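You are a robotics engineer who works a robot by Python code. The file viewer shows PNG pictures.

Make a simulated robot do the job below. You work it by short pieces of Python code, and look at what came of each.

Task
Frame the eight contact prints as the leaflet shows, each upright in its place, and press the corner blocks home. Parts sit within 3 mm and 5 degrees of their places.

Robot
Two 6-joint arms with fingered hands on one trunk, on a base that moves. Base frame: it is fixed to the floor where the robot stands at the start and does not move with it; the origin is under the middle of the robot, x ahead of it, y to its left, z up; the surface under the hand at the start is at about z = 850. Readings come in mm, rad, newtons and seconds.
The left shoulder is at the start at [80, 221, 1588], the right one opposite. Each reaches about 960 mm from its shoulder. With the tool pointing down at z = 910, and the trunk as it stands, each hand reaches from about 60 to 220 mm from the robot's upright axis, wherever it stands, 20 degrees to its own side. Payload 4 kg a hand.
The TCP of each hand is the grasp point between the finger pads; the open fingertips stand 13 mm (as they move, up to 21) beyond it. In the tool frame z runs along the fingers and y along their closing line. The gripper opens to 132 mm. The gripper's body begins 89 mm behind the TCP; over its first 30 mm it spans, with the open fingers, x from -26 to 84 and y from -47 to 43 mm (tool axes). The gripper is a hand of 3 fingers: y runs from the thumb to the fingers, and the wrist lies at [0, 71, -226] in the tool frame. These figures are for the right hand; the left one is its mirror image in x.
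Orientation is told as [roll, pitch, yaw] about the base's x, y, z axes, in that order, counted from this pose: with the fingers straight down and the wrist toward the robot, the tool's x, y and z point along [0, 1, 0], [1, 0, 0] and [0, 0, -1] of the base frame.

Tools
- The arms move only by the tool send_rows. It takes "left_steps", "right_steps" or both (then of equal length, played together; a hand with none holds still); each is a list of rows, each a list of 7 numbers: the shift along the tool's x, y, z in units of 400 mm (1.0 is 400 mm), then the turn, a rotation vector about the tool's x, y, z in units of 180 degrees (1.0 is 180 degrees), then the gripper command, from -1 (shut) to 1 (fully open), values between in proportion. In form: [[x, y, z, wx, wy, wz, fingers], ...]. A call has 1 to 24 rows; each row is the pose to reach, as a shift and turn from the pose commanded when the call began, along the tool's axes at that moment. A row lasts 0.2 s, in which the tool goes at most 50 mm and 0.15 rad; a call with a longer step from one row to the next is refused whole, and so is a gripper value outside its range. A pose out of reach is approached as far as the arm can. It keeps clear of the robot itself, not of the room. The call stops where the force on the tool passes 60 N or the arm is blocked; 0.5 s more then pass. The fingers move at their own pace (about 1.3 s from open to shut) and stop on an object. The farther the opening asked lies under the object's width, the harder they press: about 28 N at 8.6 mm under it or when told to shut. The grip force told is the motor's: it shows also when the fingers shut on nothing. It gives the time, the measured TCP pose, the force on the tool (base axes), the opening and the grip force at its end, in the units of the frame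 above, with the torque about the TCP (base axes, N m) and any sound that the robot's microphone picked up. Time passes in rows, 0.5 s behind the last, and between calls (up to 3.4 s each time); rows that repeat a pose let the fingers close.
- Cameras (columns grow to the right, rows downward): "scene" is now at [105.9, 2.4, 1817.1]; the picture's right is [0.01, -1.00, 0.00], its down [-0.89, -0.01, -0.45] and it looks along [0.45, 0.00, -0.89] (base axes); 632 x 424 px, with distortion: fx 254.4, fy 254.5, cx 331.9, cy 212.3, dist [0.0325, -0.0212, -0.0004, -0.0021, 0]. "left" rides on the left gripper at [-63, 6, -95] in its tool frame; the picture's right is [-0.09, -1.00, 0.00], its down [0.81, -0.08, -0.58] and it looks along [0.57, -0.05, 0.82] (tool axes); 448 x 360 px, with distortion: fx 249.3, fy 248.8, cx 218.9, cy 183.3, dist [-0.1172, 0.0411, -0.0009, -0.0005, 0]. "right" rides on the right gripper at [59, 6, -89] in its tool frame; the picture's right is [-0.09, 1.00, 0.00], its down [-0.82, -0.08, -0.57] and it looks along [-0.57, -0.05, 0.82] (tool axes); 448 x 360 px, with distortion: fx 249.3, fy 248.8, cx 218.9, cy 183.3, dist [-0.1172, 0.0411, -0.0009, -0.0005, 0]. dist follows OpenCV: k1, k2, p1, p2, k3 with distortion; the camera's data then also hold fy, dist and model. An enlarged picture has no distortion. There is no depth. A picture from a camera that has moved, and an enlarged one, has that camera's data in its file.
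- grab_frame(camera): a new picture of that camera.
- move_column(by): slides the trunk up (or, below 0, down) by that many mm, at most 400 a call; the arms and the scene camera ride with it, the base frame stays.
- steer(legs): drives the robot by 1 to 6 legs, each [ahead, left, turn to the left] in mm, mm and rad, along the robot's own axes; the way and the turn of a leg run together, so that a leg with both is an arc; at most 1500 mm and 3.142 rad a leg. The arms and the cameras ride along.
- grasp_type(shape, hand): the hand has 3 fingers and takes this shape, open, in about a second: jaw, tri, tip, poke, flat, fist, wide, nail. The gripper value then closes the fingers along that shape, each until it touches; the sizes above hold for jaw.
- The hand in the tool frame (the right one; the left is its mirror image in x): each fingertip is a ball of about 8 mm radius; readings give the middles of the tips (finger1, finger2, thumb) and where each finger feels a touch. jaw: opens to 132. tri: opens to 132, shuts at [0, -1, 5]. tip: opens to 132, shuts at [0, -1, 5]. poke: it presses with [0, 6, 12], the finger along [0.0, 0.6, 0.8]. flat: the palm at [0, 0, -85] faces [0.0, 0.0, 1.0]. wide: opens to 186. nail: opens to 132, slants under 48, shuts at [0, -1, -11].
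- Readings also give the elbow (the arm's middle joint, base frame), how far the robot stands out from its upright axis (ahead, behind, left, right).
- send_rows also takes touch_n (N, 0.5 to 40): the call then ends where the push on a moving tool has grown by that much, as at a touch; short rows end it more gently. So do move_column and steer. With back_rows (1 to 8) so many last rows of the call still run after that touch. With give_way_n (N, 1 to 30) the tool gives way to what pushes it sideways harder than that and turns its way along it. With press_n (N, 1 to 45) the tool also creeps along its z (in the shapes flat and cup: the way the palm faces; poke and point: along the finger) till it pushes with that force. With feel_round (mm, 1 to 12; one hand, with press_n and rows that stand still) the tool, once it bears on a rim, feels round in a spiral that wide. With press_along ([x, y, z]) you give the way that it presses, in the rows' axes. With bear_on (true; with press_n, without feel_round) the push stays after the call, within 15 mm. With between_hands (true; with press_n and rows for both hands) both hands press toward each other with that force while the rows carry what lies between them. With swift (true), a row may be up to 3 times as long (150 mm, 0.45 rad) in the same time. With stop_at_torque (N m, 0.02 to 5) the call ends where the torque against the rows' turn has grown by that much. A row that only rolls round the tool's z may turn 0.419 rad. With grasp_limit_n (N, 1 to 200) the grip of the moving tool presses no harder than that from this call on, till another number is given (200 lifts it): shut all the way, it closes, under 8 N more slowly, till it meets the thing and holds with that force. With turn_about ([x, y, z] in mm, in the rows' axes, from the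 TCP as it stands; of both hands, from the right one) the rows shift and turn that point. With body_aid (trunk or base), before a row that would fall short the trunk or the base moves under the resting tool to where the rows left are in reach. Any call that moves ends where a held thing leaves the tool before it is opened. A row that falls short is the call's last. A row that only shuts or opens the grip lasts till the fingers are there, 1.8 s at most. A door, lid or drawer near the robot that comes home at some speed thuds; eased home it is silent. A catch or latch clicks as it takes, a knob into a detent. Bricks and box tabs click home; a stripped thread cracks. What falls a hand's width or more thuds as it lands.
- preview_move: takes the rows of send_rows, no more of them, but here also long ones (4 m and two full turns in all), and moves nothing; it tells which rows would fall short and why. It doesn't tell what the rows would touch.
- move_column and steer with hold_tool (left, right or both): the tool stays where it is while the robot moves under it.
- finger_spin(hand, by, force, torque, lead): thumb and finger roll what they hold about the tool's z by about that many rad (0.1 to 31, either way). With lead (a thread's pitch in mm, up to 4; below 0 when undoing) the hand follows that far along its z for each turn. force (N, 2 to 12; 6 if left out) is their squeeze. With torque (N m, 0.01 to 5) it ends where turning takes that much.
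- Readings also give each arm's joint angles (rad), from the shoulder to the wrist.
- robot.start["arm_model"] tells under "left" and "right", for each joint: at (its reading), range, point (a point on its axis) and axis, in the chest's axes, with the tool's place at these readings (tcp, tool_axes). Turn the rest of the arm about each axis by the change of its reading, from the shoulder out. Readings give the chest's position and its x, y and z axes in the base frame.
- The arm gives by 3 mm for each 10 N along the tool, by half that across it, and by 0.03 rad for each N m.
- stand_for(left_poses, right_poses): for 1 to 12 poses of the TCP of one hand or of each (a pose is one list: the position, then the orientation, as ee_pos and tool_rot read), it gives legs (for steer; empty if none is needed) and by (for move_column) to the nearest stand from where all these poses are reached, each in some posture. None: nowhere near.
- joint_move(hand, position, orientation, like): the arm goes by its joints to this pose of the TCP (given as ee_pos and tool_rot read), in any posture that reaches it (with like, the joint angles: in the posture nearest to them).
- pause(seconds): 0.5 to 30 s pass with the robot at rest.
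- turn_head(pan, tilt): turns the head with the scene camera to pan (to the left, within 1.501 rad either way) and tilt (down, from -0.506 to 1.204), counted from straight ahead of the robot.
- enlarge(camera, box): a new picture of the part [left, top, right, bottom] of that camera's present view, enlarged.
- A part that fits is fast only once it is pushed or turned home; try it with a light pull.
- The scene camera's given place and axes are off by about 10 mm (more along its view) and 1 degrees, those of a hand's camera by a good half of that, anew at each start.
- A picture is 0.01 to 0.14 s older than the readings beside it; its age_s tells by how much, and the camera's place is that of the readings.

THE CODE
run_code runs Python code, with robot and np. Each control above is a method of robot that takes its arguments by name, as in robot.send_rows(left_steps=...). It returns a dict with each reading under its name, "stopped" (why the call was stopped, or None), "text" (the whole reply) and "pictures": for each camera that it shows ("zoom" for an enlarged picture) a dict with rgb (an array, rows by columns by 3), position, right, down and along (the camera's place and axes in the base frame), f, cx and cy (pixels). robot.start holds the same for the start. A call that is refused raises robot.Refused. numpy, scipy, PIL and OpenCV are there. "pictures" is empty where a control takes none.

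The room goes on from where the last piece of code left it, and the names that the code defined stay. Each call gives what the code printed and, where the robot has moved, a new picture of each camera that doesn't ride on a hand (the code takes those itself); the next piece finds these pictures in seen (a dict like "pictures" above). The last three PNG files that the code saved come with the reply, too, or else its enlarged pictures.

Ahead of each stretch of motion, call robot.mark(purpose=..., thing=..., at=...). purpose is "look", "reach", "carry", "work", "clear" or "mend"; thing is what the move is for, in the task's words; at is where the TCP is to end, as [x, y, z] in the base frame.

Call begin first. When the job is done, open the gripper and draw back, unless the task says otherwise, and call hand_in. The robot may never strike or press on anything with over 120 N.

Request:
begin()

```text
The code runs in /workdir/runs/start0.
time: 0.0
left_ee_pos: [442.7, 593.4, 986.1]
left_tool_rot: [-0.003, -0.001, 0.0]
left_contact_force: [-0.7, 0.1, 0.1]
left_wrist_torque: [-0.02, 0.01, 0.02]
left_gripper_width: 132.1
left_grip_force: 0.0
left_shape: jaw
left_fingertips: [[-11.8, 74.1, 5.1], [12.3, 74.7, 4.0], [-0.7, -74.3, 4.4]]
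left_joint angles: [0.714, 0.565, 0.0, 0.888, -0.473, -1.974, -0.784]
left_elbow: [258.1, 372.7, 1290.7]
right_ee_pos: [613.8, -207.3, 984.7]
right_tool_rot: [-0.003, 0.001, -0.001]
right_contact_force: [0.7, 0.1, -0.4]
right_wrist_torque: [0.0, 0.0, 0.03]
right_gripper_width: 131.7
right_grip_force: 0.0
right_shape: jaw
right_fingertips: [[12.3, 73.8, 5.8], [-12.0, 74.3, 6.3], [-0.1, -75.7, 3.3]]
right_joint angles: [-0.021, 0.73, 0.0, 0.597, 0.016, -2.023, 0.023]
right_elbow: [359.6, -215.7, 1331.8]
trunk travel left (down, up): [-840.0, 0.0]
robot x, y, heading: [-2.3, 0.4, 0.001]
stands out: [740.0, 290.0, 649.0, 292.0]
chest position: [4.4, 1.8, 1587.3]
chest axes: [[1.0, 0.0, -0.0032], [0.0, 1.0, -0.001], [0.0032, 0.001, 1.0]]
head pan, tilt: [0.007, 1.098]
at 0 s; pictures: scene
```

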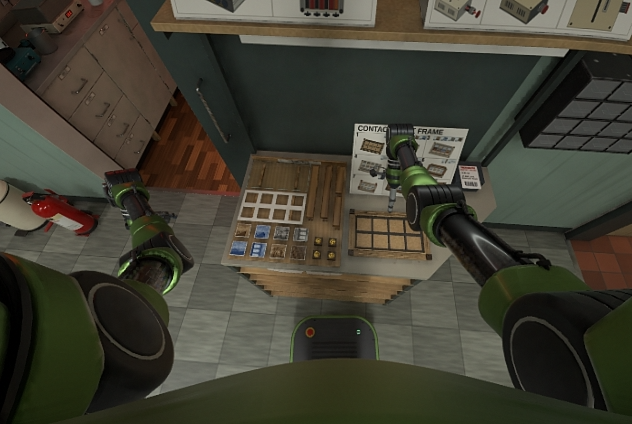

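```python
import json
print(robot.start.keys())
print(robot.start["arm_model"])
from PIL import Image
def save(p, name, scale=1):
    im = Image.fromarray(np.asarray(p["rgb"]).astype(np.uint8))
    if scale!=1: im = im.resize((int(im.width*scale), int(im.height*scale)), Image.LANCZOS)
    im.save(name)
r = robot.enlarge(camera="scene", box=[210,110,510,310]); print(r["text"]); z0=r["pictures"]["zoom"]; save(z0,"a.png")
print({k:v for k,v in z0.items() if k!='rgb'}, z0['rgb'].shape)
r = robot.enlarge(camera="scene", box=[345,115,475,205]); z1=r["pictures"]["zoom"]; save(z1,"b.png")
r = robot.enlarge(camera="scene", box=[220,150,350,275]); z2=r["pictures"]["zoom"]; save(z2,"c.png")
```

```text
dict_keys(['stopped', 'text', 'time', 'left_ee_pos', 'left_tool_rot', 'left_contact_force', 'left_wrist_torque', 'left_gripper_width', 'left_grip_force', 'left_shape', 'left_fingertips', 'left_joint angles', 'left_elbow', 'right_ee_pos', 'right_tool_rot', 'right_contact_force', 'right_wrist_torque', 'right_gripper_width', 'right_grip_force', 'right_shape', 'right_fingertips', 'right_joint angles', 'right_elbow', 'trunk travel left (down, up)', 'robot x, y, heading', 'stands out', 'chest position', 'chest axes', 'head pan, tilt', 'pictures', 'arm_model'])
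{'left': {'at': [0.71367, 0.56496, 0.0, 0.8889, -0.47316, -1.97362, -0.78435], 'range': [[-1.8675, 1.8675], [-1.15192, 2.16421], [0.0, 0.0], [0.03491, 2.56563], [-2.86234, 2.86234], [-2.00713, 2.00713], [-3.00197, 3.00197]], 'point': [[74.6, 219.1, 104.2], [75.0, 219.2, 0.6], [120.8, 258.7, -94.2], [251.9, 371.9, -295.1], [330.9, 440.2, -345.2], [505.6, 591.4, -371.6], [460.9, 591.5, -425.5]], 'axis': [[-0.0032, -0.001, 1.0], [0.6546, -0.7559, 0.0013], [0.0, 0.0, 0.0], [0.6546, -0.7559, 0.0013], [-0.7511, -0.6503, 0.1136], [0.544, -0.7072, -0.4516], [0.6385, -0.0003, 0.7696]], 'slides': [False, False, False, False, False, False, False], 'tcp': [436.1, 591.6, -597.6], 'tool_axes': [[-0.0005, 1.0, 0.0008], [1.0, 0.0004, 0.0056], [0.0056, 0.0008, -1.0]]}, 'right': {'at': [-0.02112, 0.72955, 0.0, 0.5962, 0.01518, -2.02214, 0.02269], 'range': [[-1.8675, 1.8675], [-1.15192, 2.16421], [0.0, 0.0], [0.03491, 2.56563], [-2.86234, 2.86234], [-2.00713, 2.00713], [-3.00197, 3.00197]], 'point': [[74.6, -222.6, 103.8], [75.0, -222.5, 0.1], [150.2, -220.8, -83.5], [353.9, -216.3, -253.2], [451.1, -214.2, -316.3], [676.8, -209.4, -372.0], [632.1, -209.3, -425.8]], 'axis': [[0.0032, 0.001, -1.0], [0.0211, -0.9998, -0.001], [0.0, 0.0, 0.0], [0.0211, -0.9998, -0.001], [0.9707, 0.0207, -0.2395], [0.0175, -0.9997, -0.0157], [-0.6392, 0.0009, -0.7691]], 'slides': [False, False, False, False, False, False, False], 'tcp': [607.2, -209.1, -597.9], 'tool_axes': [[0.0, 1.0, 0.0011], [1.0, 0.0, 0.0047], [0.0047, 0.0011, -1.0]]}}
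2.12 times; it has an f, cx and cy of its own
{'position': array([ 105.9,    2.4, 1817.1]), 'right': array([ 0.0076, -1.    ,  0.001 ]), 'down': array([-0.8912, -0.0073, -0.4535]), 'along': array([ 0.4535,  0.0026, -0.8913]), 'f': 538.3, 'cx': 256.4, 'cy': 215.3, 'age_s': 0.044} (421, 632, 3)
at 0 s; pictures: a.png, b.png, c.png
```

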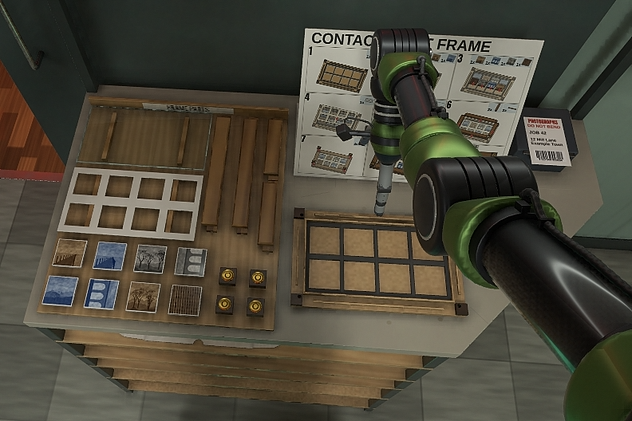

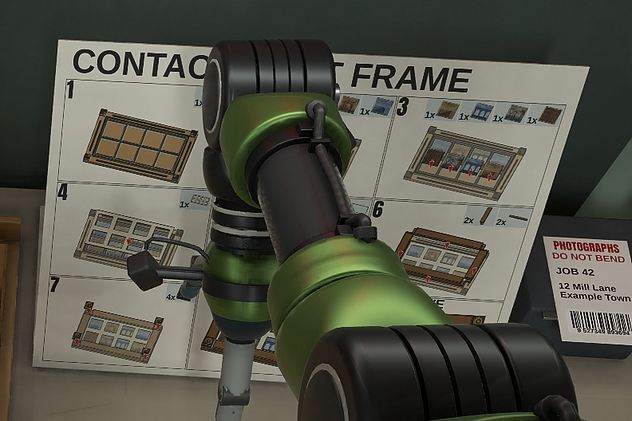

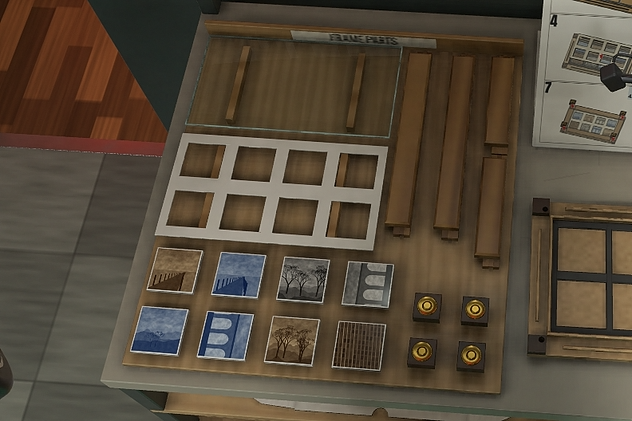

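```python
r = robot.grab_frame(camera="right"); p=r["pictures"]["right"]; save(p,"a.png",2); print({k:v for k,v in p.items() if k!='rgb'})
r = robot.grab_frame(camera="left"); p=r["pictures"]["left"]; save(p,"b.png",2)
r = robot.enlarge(camera="scene", box=[340,195,445,265]); z2=r["pictures"]["zoom"]; save(z2,"c.png",1.5)
```

```text
{'position': array([ 619.4, -148.4, 1075.1]), 'right': array([ 0.9956, -0.0932, -0.0016]), 'down': array([-0.0753, -0.8143,  0.5756]), 'along': array([-0.055 , -0.5729, -0.8178]), 'f': 249.3, 'cx': 218.9, 'cy': 183.3, 'fy': 248.8, 'dist': array([-0.1172,  0.0411, -0.0009, -0.0005,  0.    ]), 'model': 'radial', 'age_s': 0.026}
at 0 s; pictures: a.png, b.png, c.png
```

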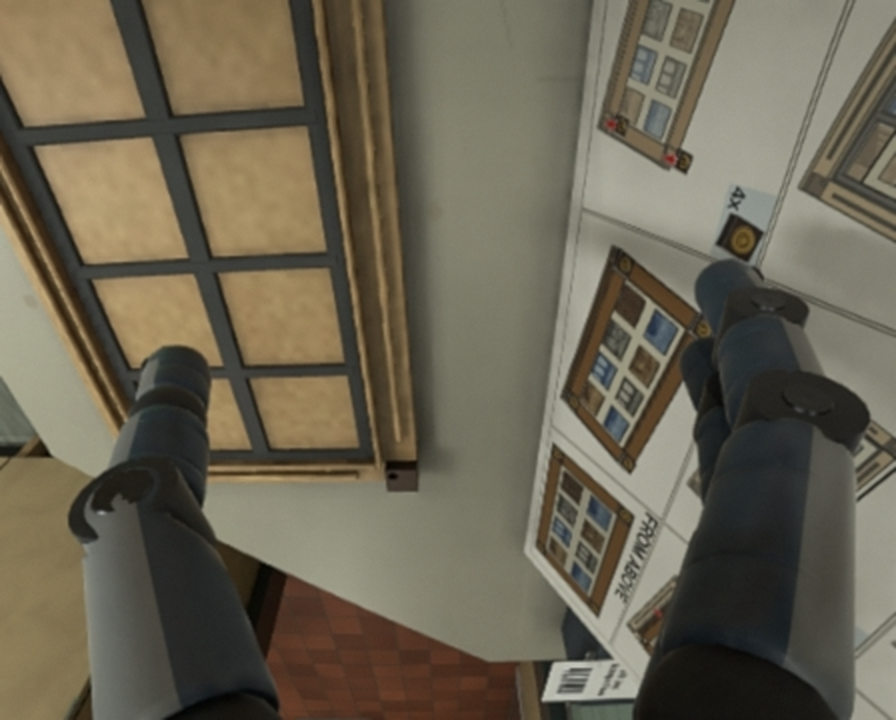

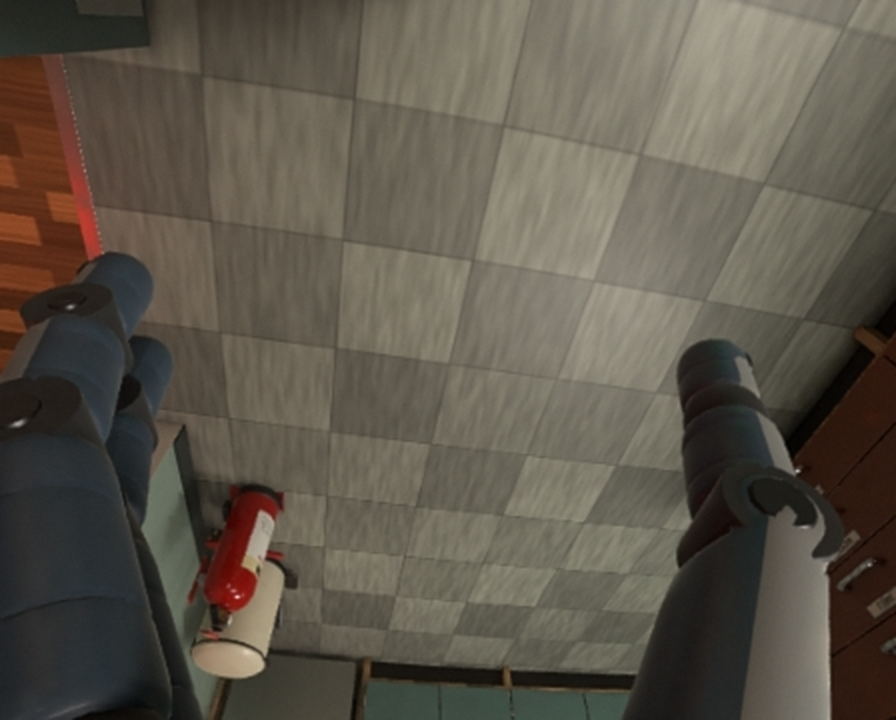

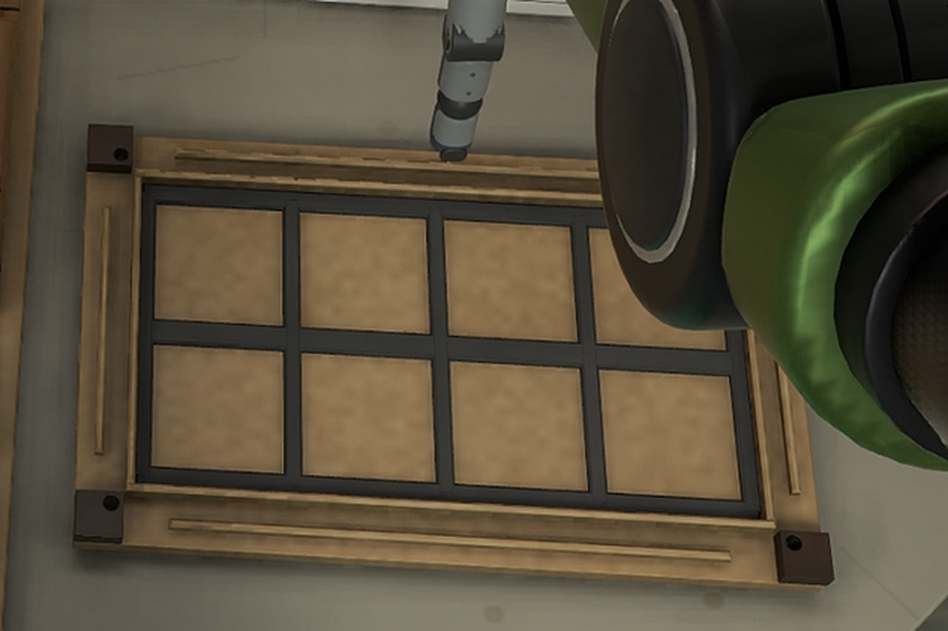

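```python
r = robot.enlarge(camera="right", box=[250,100,370,320]); p=r["pictures"]["zoom"]; print(p['rgb'].shape, r['text']); 
r = robot.enlarge(camera="right", box=[265,115,365,240]); p=r["pictures"]["zoom"]; print(p['rgb'].shape, r['text']); 
Image.fromarray(p['rgb']).rotate(90,expand=True).resize((p['rgb'].shape[0]*3,p['rgb'].shape[1]*3),Image.LANCZOS).save("a.png")
r = robot.enlarge(camera="right", box=[255,215,340,315]); p=r["pictures"]["zoom"]; print(p['rgb'].shape, r['text']); 
Image.fromarray(p['rgb']).rotate(90,expand=True).resize((p['rgb'].shape[0]*3,p['rgb'].shape[1]*3),Image.LANCZOS).save("b.png")
r = robot.enlarge(camera="scene", box=[415,130,470,185]); z2=r["pictures"]["zoom"]; save(z2,"c.png",2.5); print(r['text'], z2['rgb'].shape)
```

```text
(358, 448, 3) 1.53 times; it has an f, cx and cy of its own
(358, 448, 3) 2.73 times; it has an f, cx and cy of its own
(358, 448, 3) 3.32 times; it has an f, cx and cy of its own
7.69 times; it has an f, cx and cy of its own (421, 632, 3)
at 0 s; pictures: a.png, b.png, c.png
```

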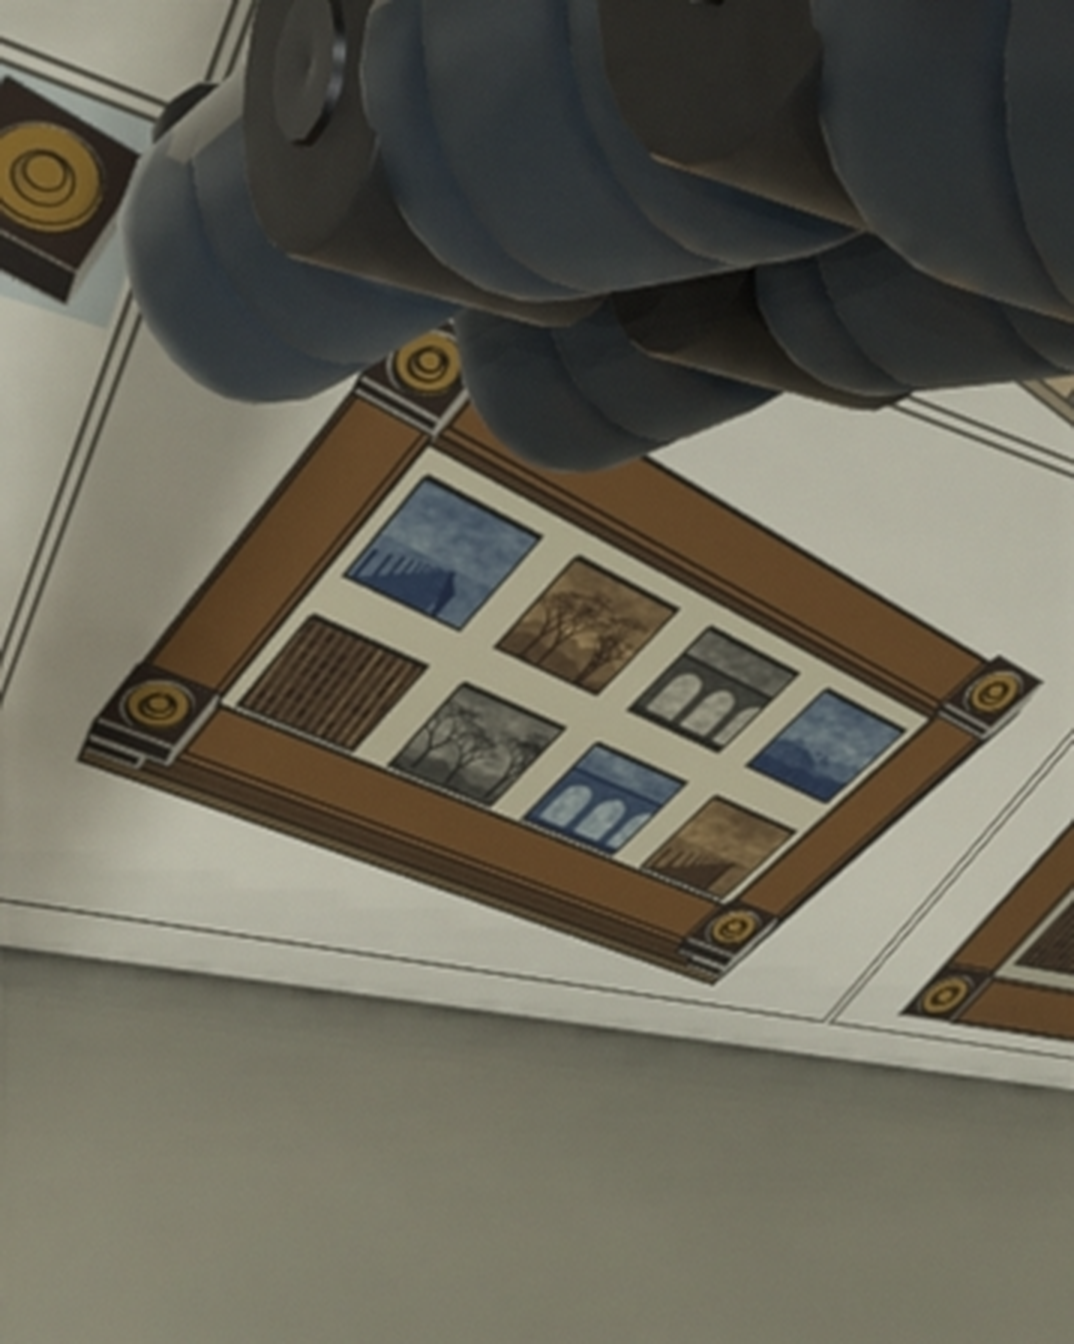

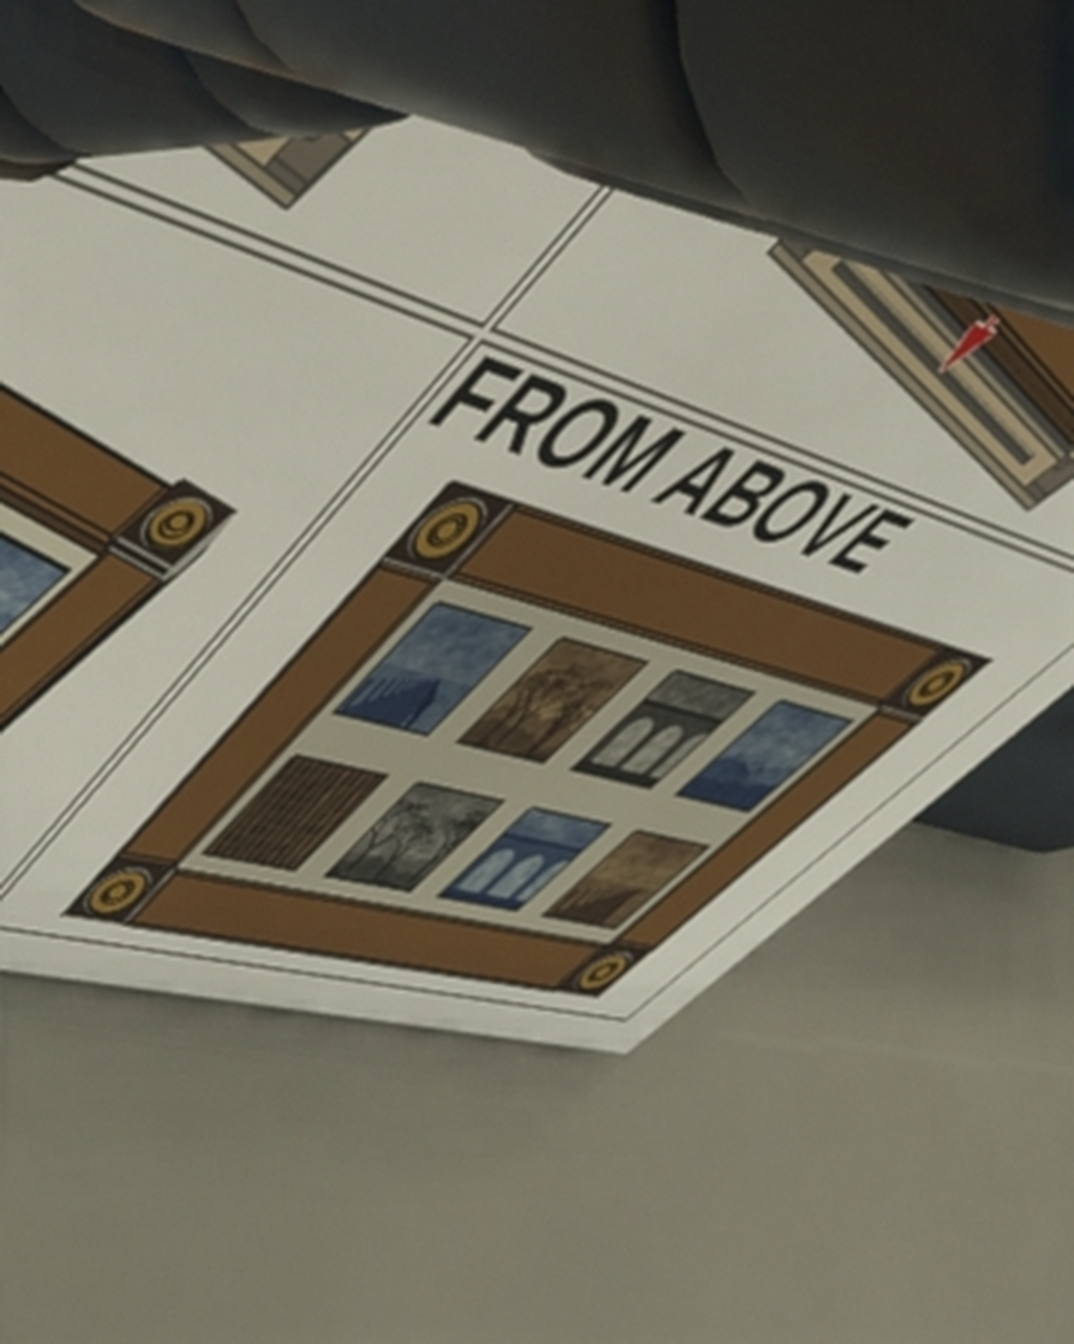

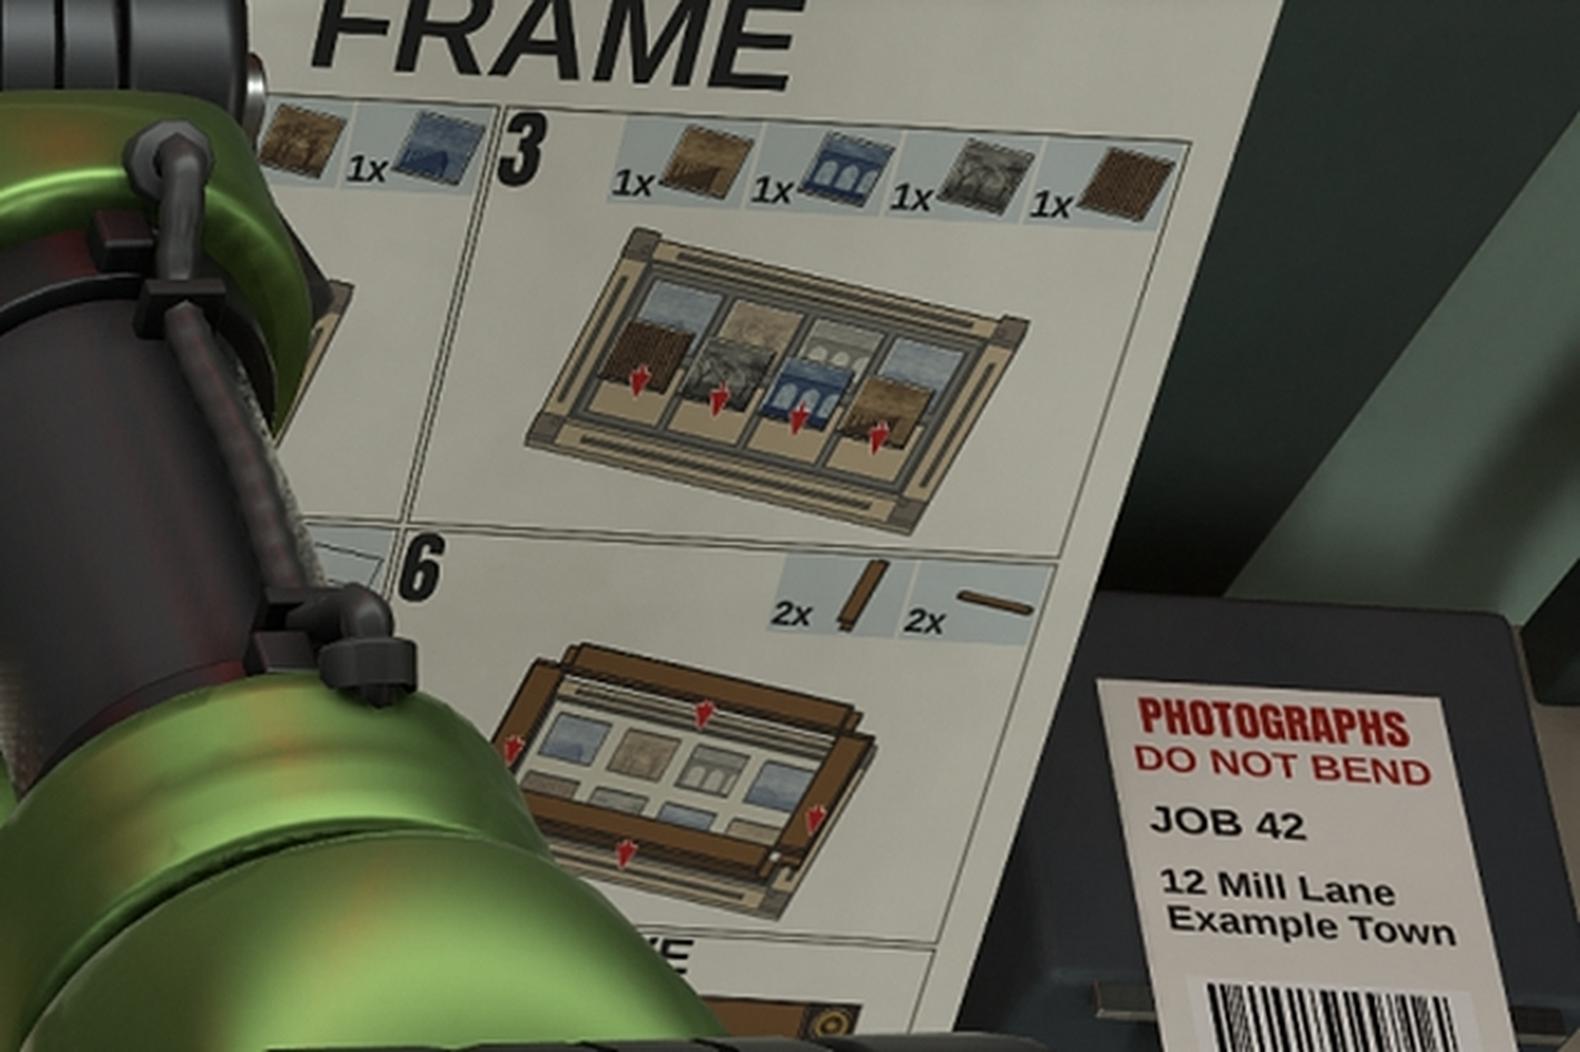

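```python
def Z(cam, box, name=None, scale=2):
    r = robot.enlarge(camera=cam, box=box); p=r["pictures"]["zoom"]
    if name: save(p,name,scale)
    return p
pa=Z("scene",[222,215,316,270],"a.png",2.5)
pb=Z("scene",[290,155,350,270],"b.png",2.5)
pc=Z("scene",[230,152,320,228],"c.png",2.5)
```

```text
at 0 s; pictures: a.png, b.png, c.png
```

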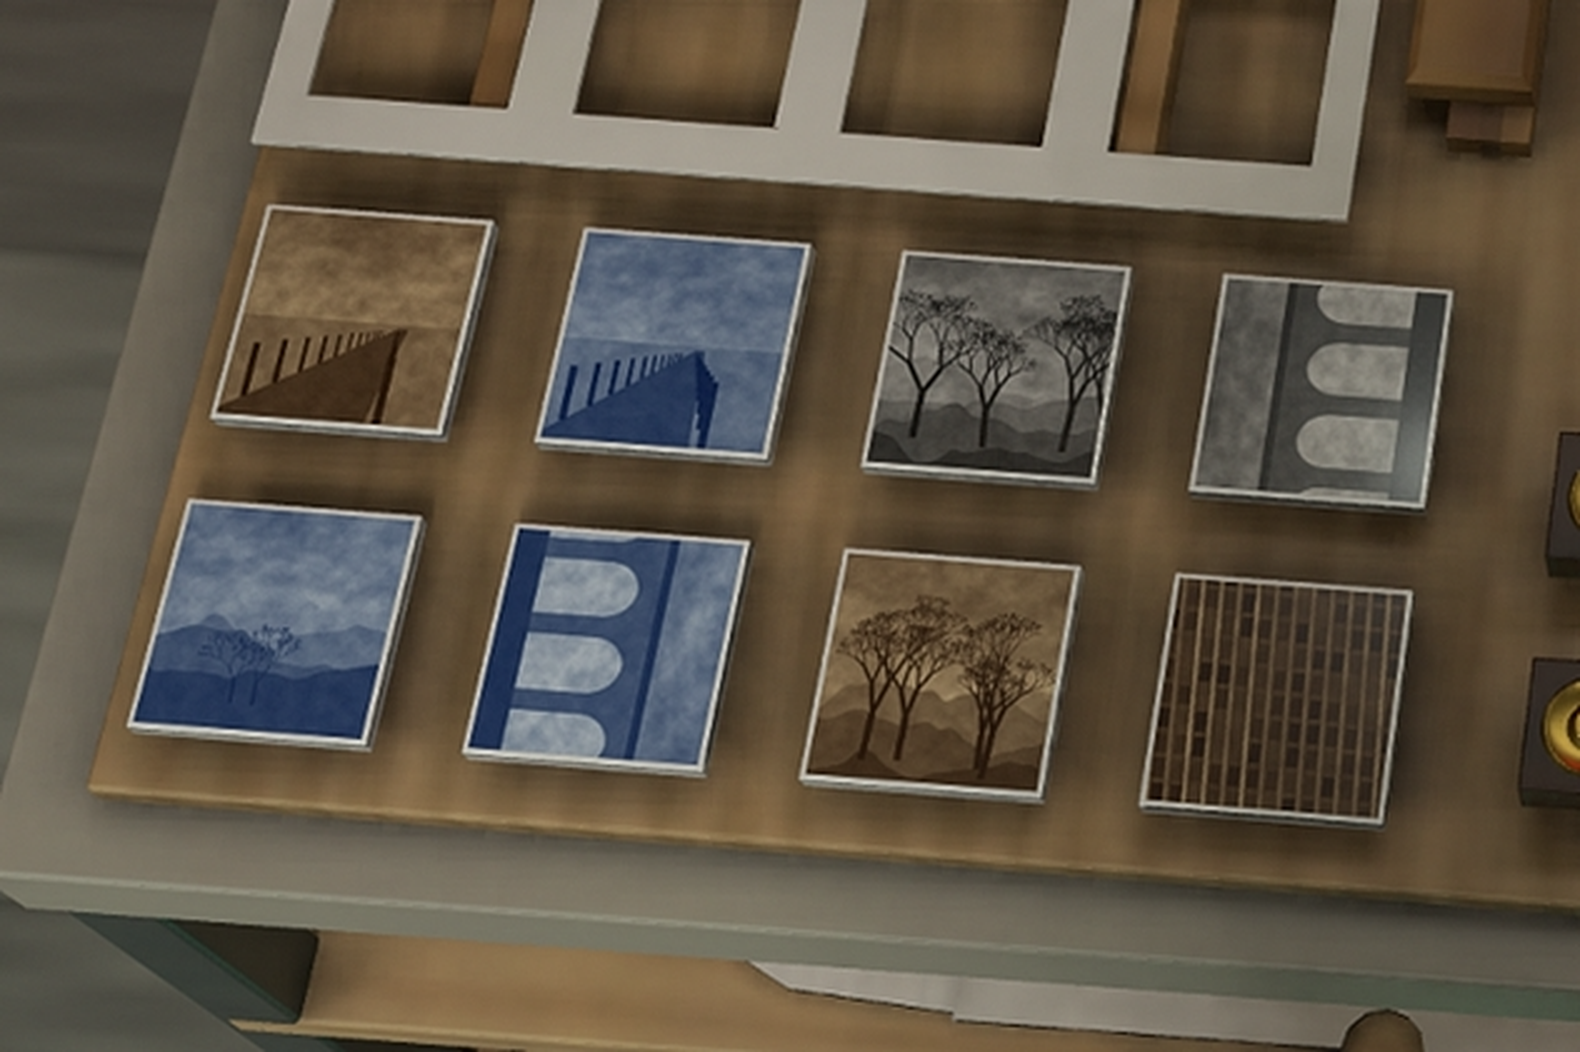

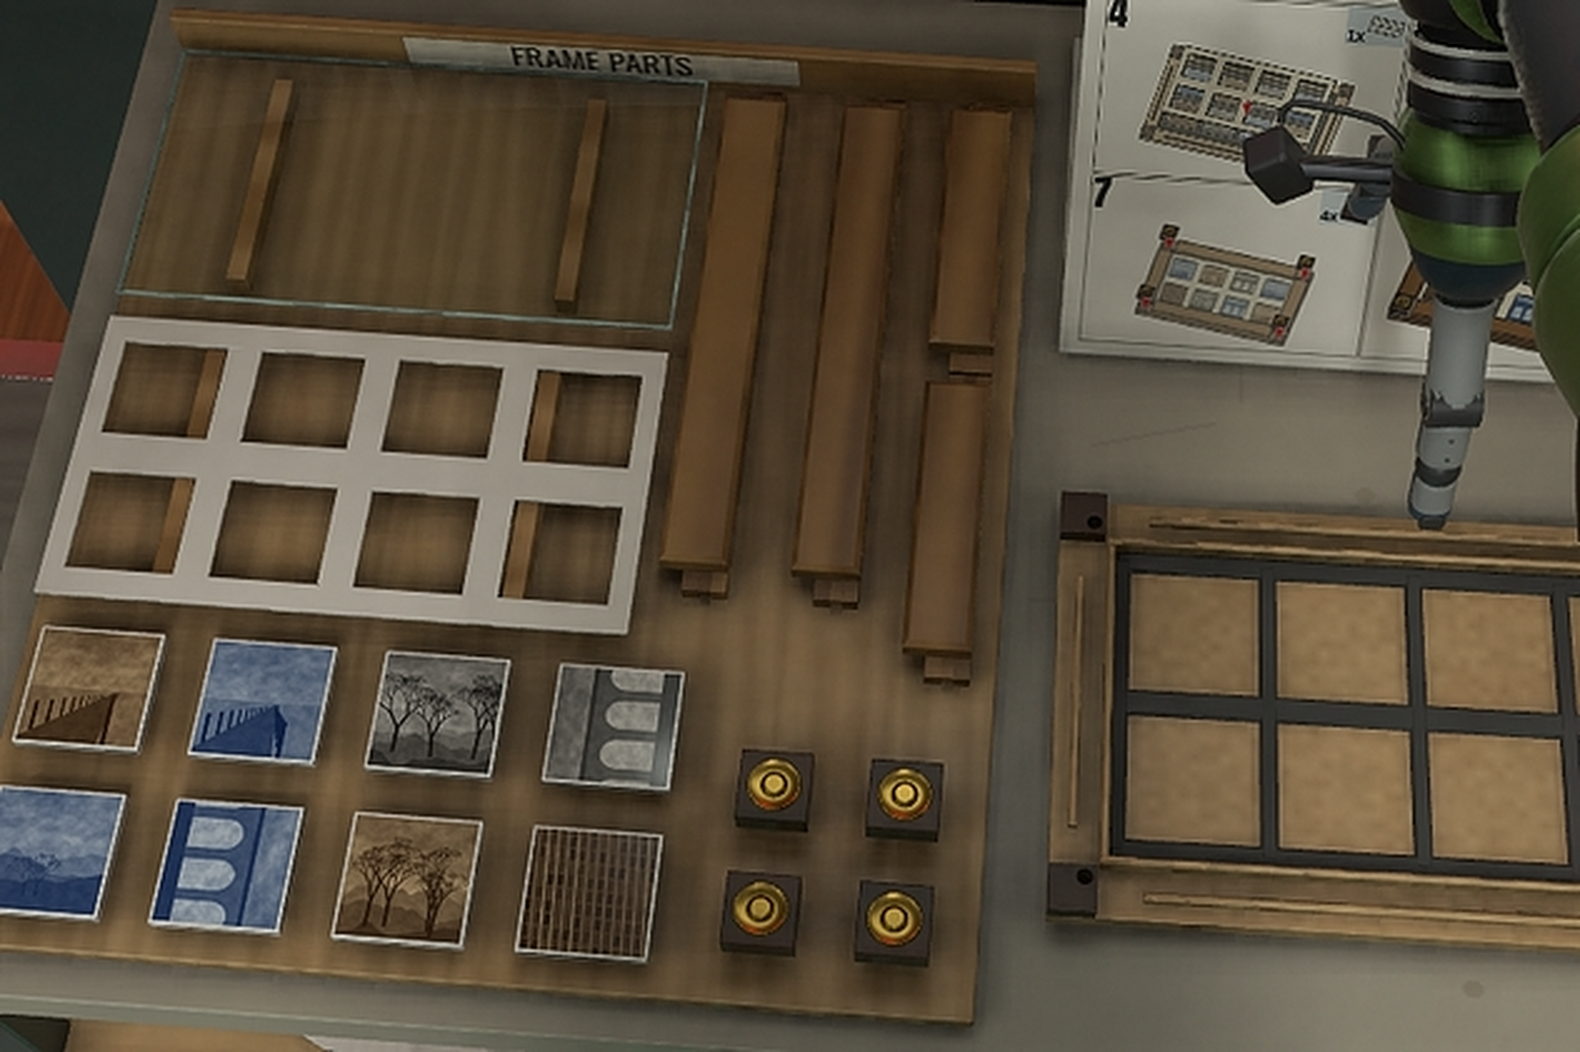

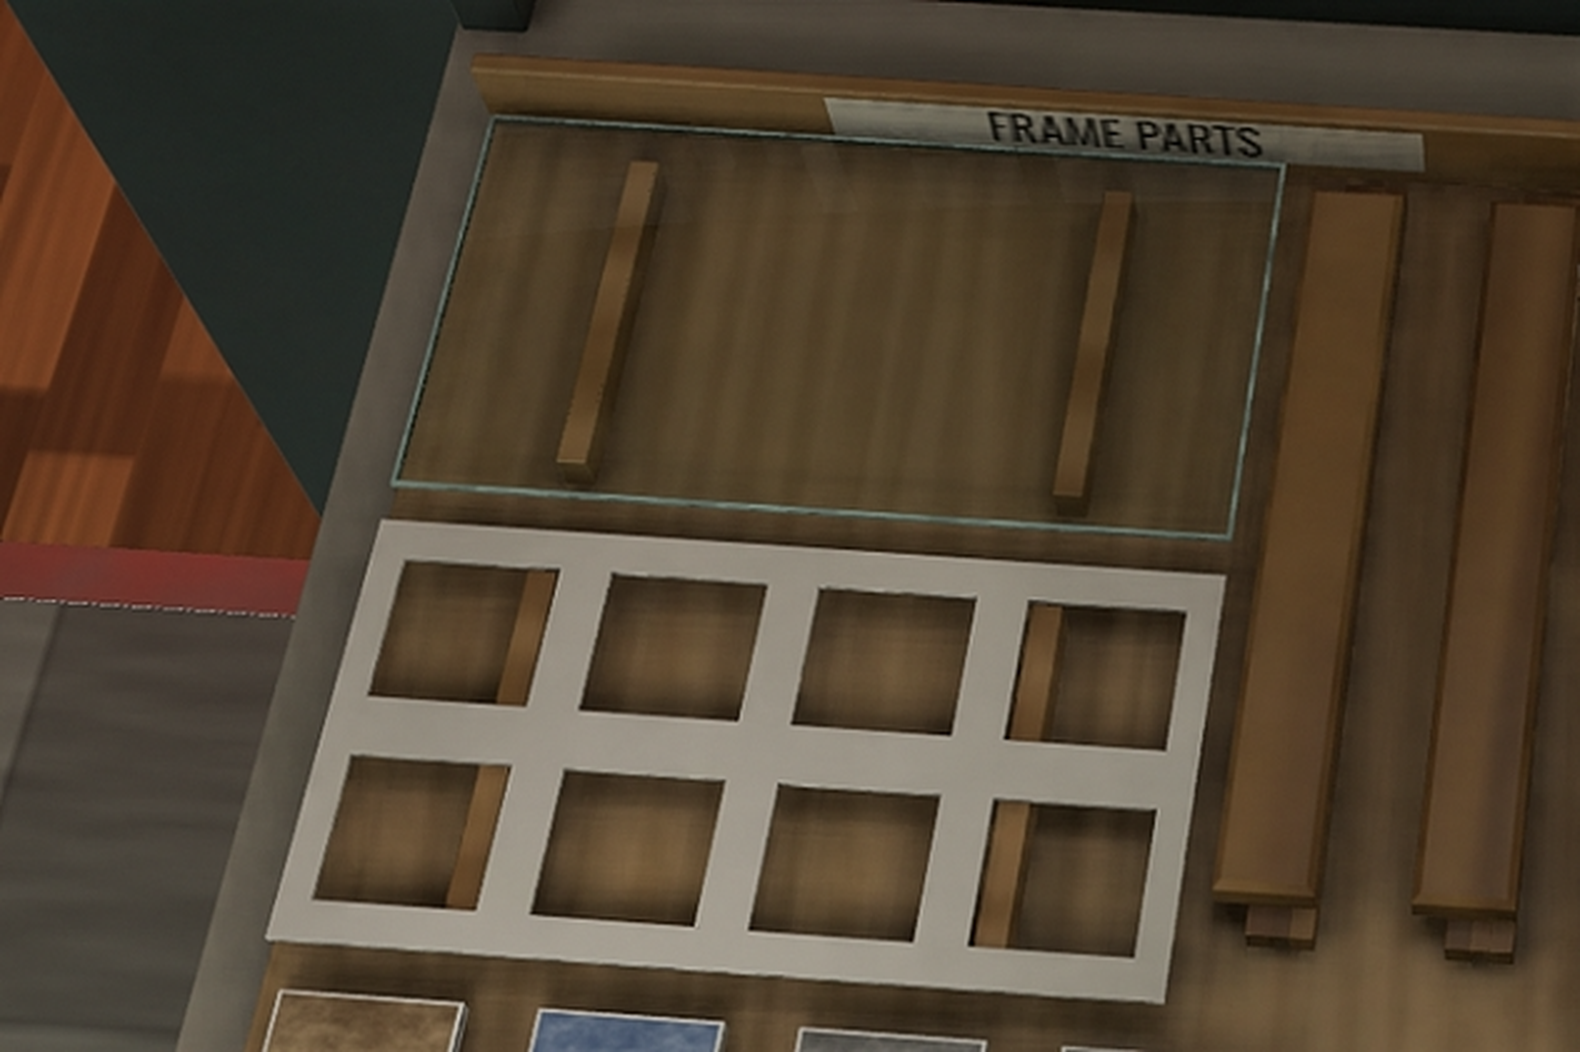

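```python
import cv2
from scipy.spatial.transform import Rotation as Rot
from PIL import ImageDraw
np.set_printoptions(precision=2, suppress=True, linewidth=160)
def camR(p): return np.array([p['right'],p['down'],p['along']],float).T
def ray(p,u,v):
    if 'dist' in p and p['dist'] is not None:
        K=np.array([[p['f'],0,p['cx']],[0,p.get('fy',p['f']),p['cy']],[0,0,1.]])
        x,y=cv2.undistortPoints(np.array([[[u,v]]],float),K,np.array(p['dist'],float))[0,0]
    else: x,y=(u-p['cx'])/p['f'],(v-p['cy'])/p['f']
    d=camR(p)@np.array([x,y,1.]); return np.array(p['position'],float), d/np.linalg.norm(d)
def onz(p,u,v,z):
    o,d=ray(p,u,v); return o+d*(z-o[2])/d[2]
def proj(p,X):
    X=np.atleast_2d(np.array(X,float)); c=(X-np.array(p['position']))@camR(p)
    x,y=c[:,0]/c[:,2],c[:,1]/c[:,2]
    if 'dist' in p and p['dist'] is not None:
        k1,k2,p1,p2,k3=p['dist']; r2=x*x+y*y; s=1+k1*r2+k2*r2*r2+k3*r2**3
        x,y=x*s+2*p1*x*y+p2*(r2+2*x*x), y*s+p1*(r2+2*y*y)+2*p2*x*y
    return np.stack([p['cx']+p['f']*x,p['cy']+p.get('fy',p['f'])*y],1)
def topview(p,z,x0,x1,y0,y1,s=3,grid=20,name=None):
    xs=np.arange(x1,x0,-1/s); ys=np.arange(y1,y0,-1/s)
    Y,X=np.meshgrid(ys,xs); P=np.stack([X.ravel(),Y.ravel(),np.full(X.size,z)],1)
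    uv=proj(p,P).astype(np.float32).reshape(X.shape+(2,))
    im=cv2.remap(np.asarray(p['rgb']),uv[...,0],uv[...,1],cv2.INTER_CUBIC)
    I=Image.fromarray(im)
    if grid:
        d=ImageDraw.Draw(I)
        for x in np.arange(np.ceil(x0/grid)*grid,x1,grid):
            d.text((0,(x1-x)*s-5),str(int(x)),fill=(255,255,0))
            for y in np.arange(np.ceil(y0/grid)*grid,y1,grid):
                u,v=(y1-y)*s,(x1-x)*s; d.line([u-2,v,u+2,v],fill=(0,255,0)); d.line([u,v-2,u,v+2],fill=(0,255,0))
        for y in np.arange(np.ceil(y0/grid)*grid,y1,grid): d.text(((y1-y)*s-8,0),str(int(y)),fill=(255,255,0))
    if name: I.save(name)
    return I
S0=Z("scene",[215,145,350,278]); S1=Z("scene",[335,180,450,270])
topview(S0,855,340,820,-80,400,s=3,name="a.png")
topview(S1,855,340,660,-420,-20,s=3.5,name="b.png")
R0=robot.grab_frame(camera="right")["pictures"]["right"]
topview(R0,855,340,660,-420,-20,s=3.5,name="c.png")
```

```text
at 0 s; pictures: a.png, b.png, c.png
```

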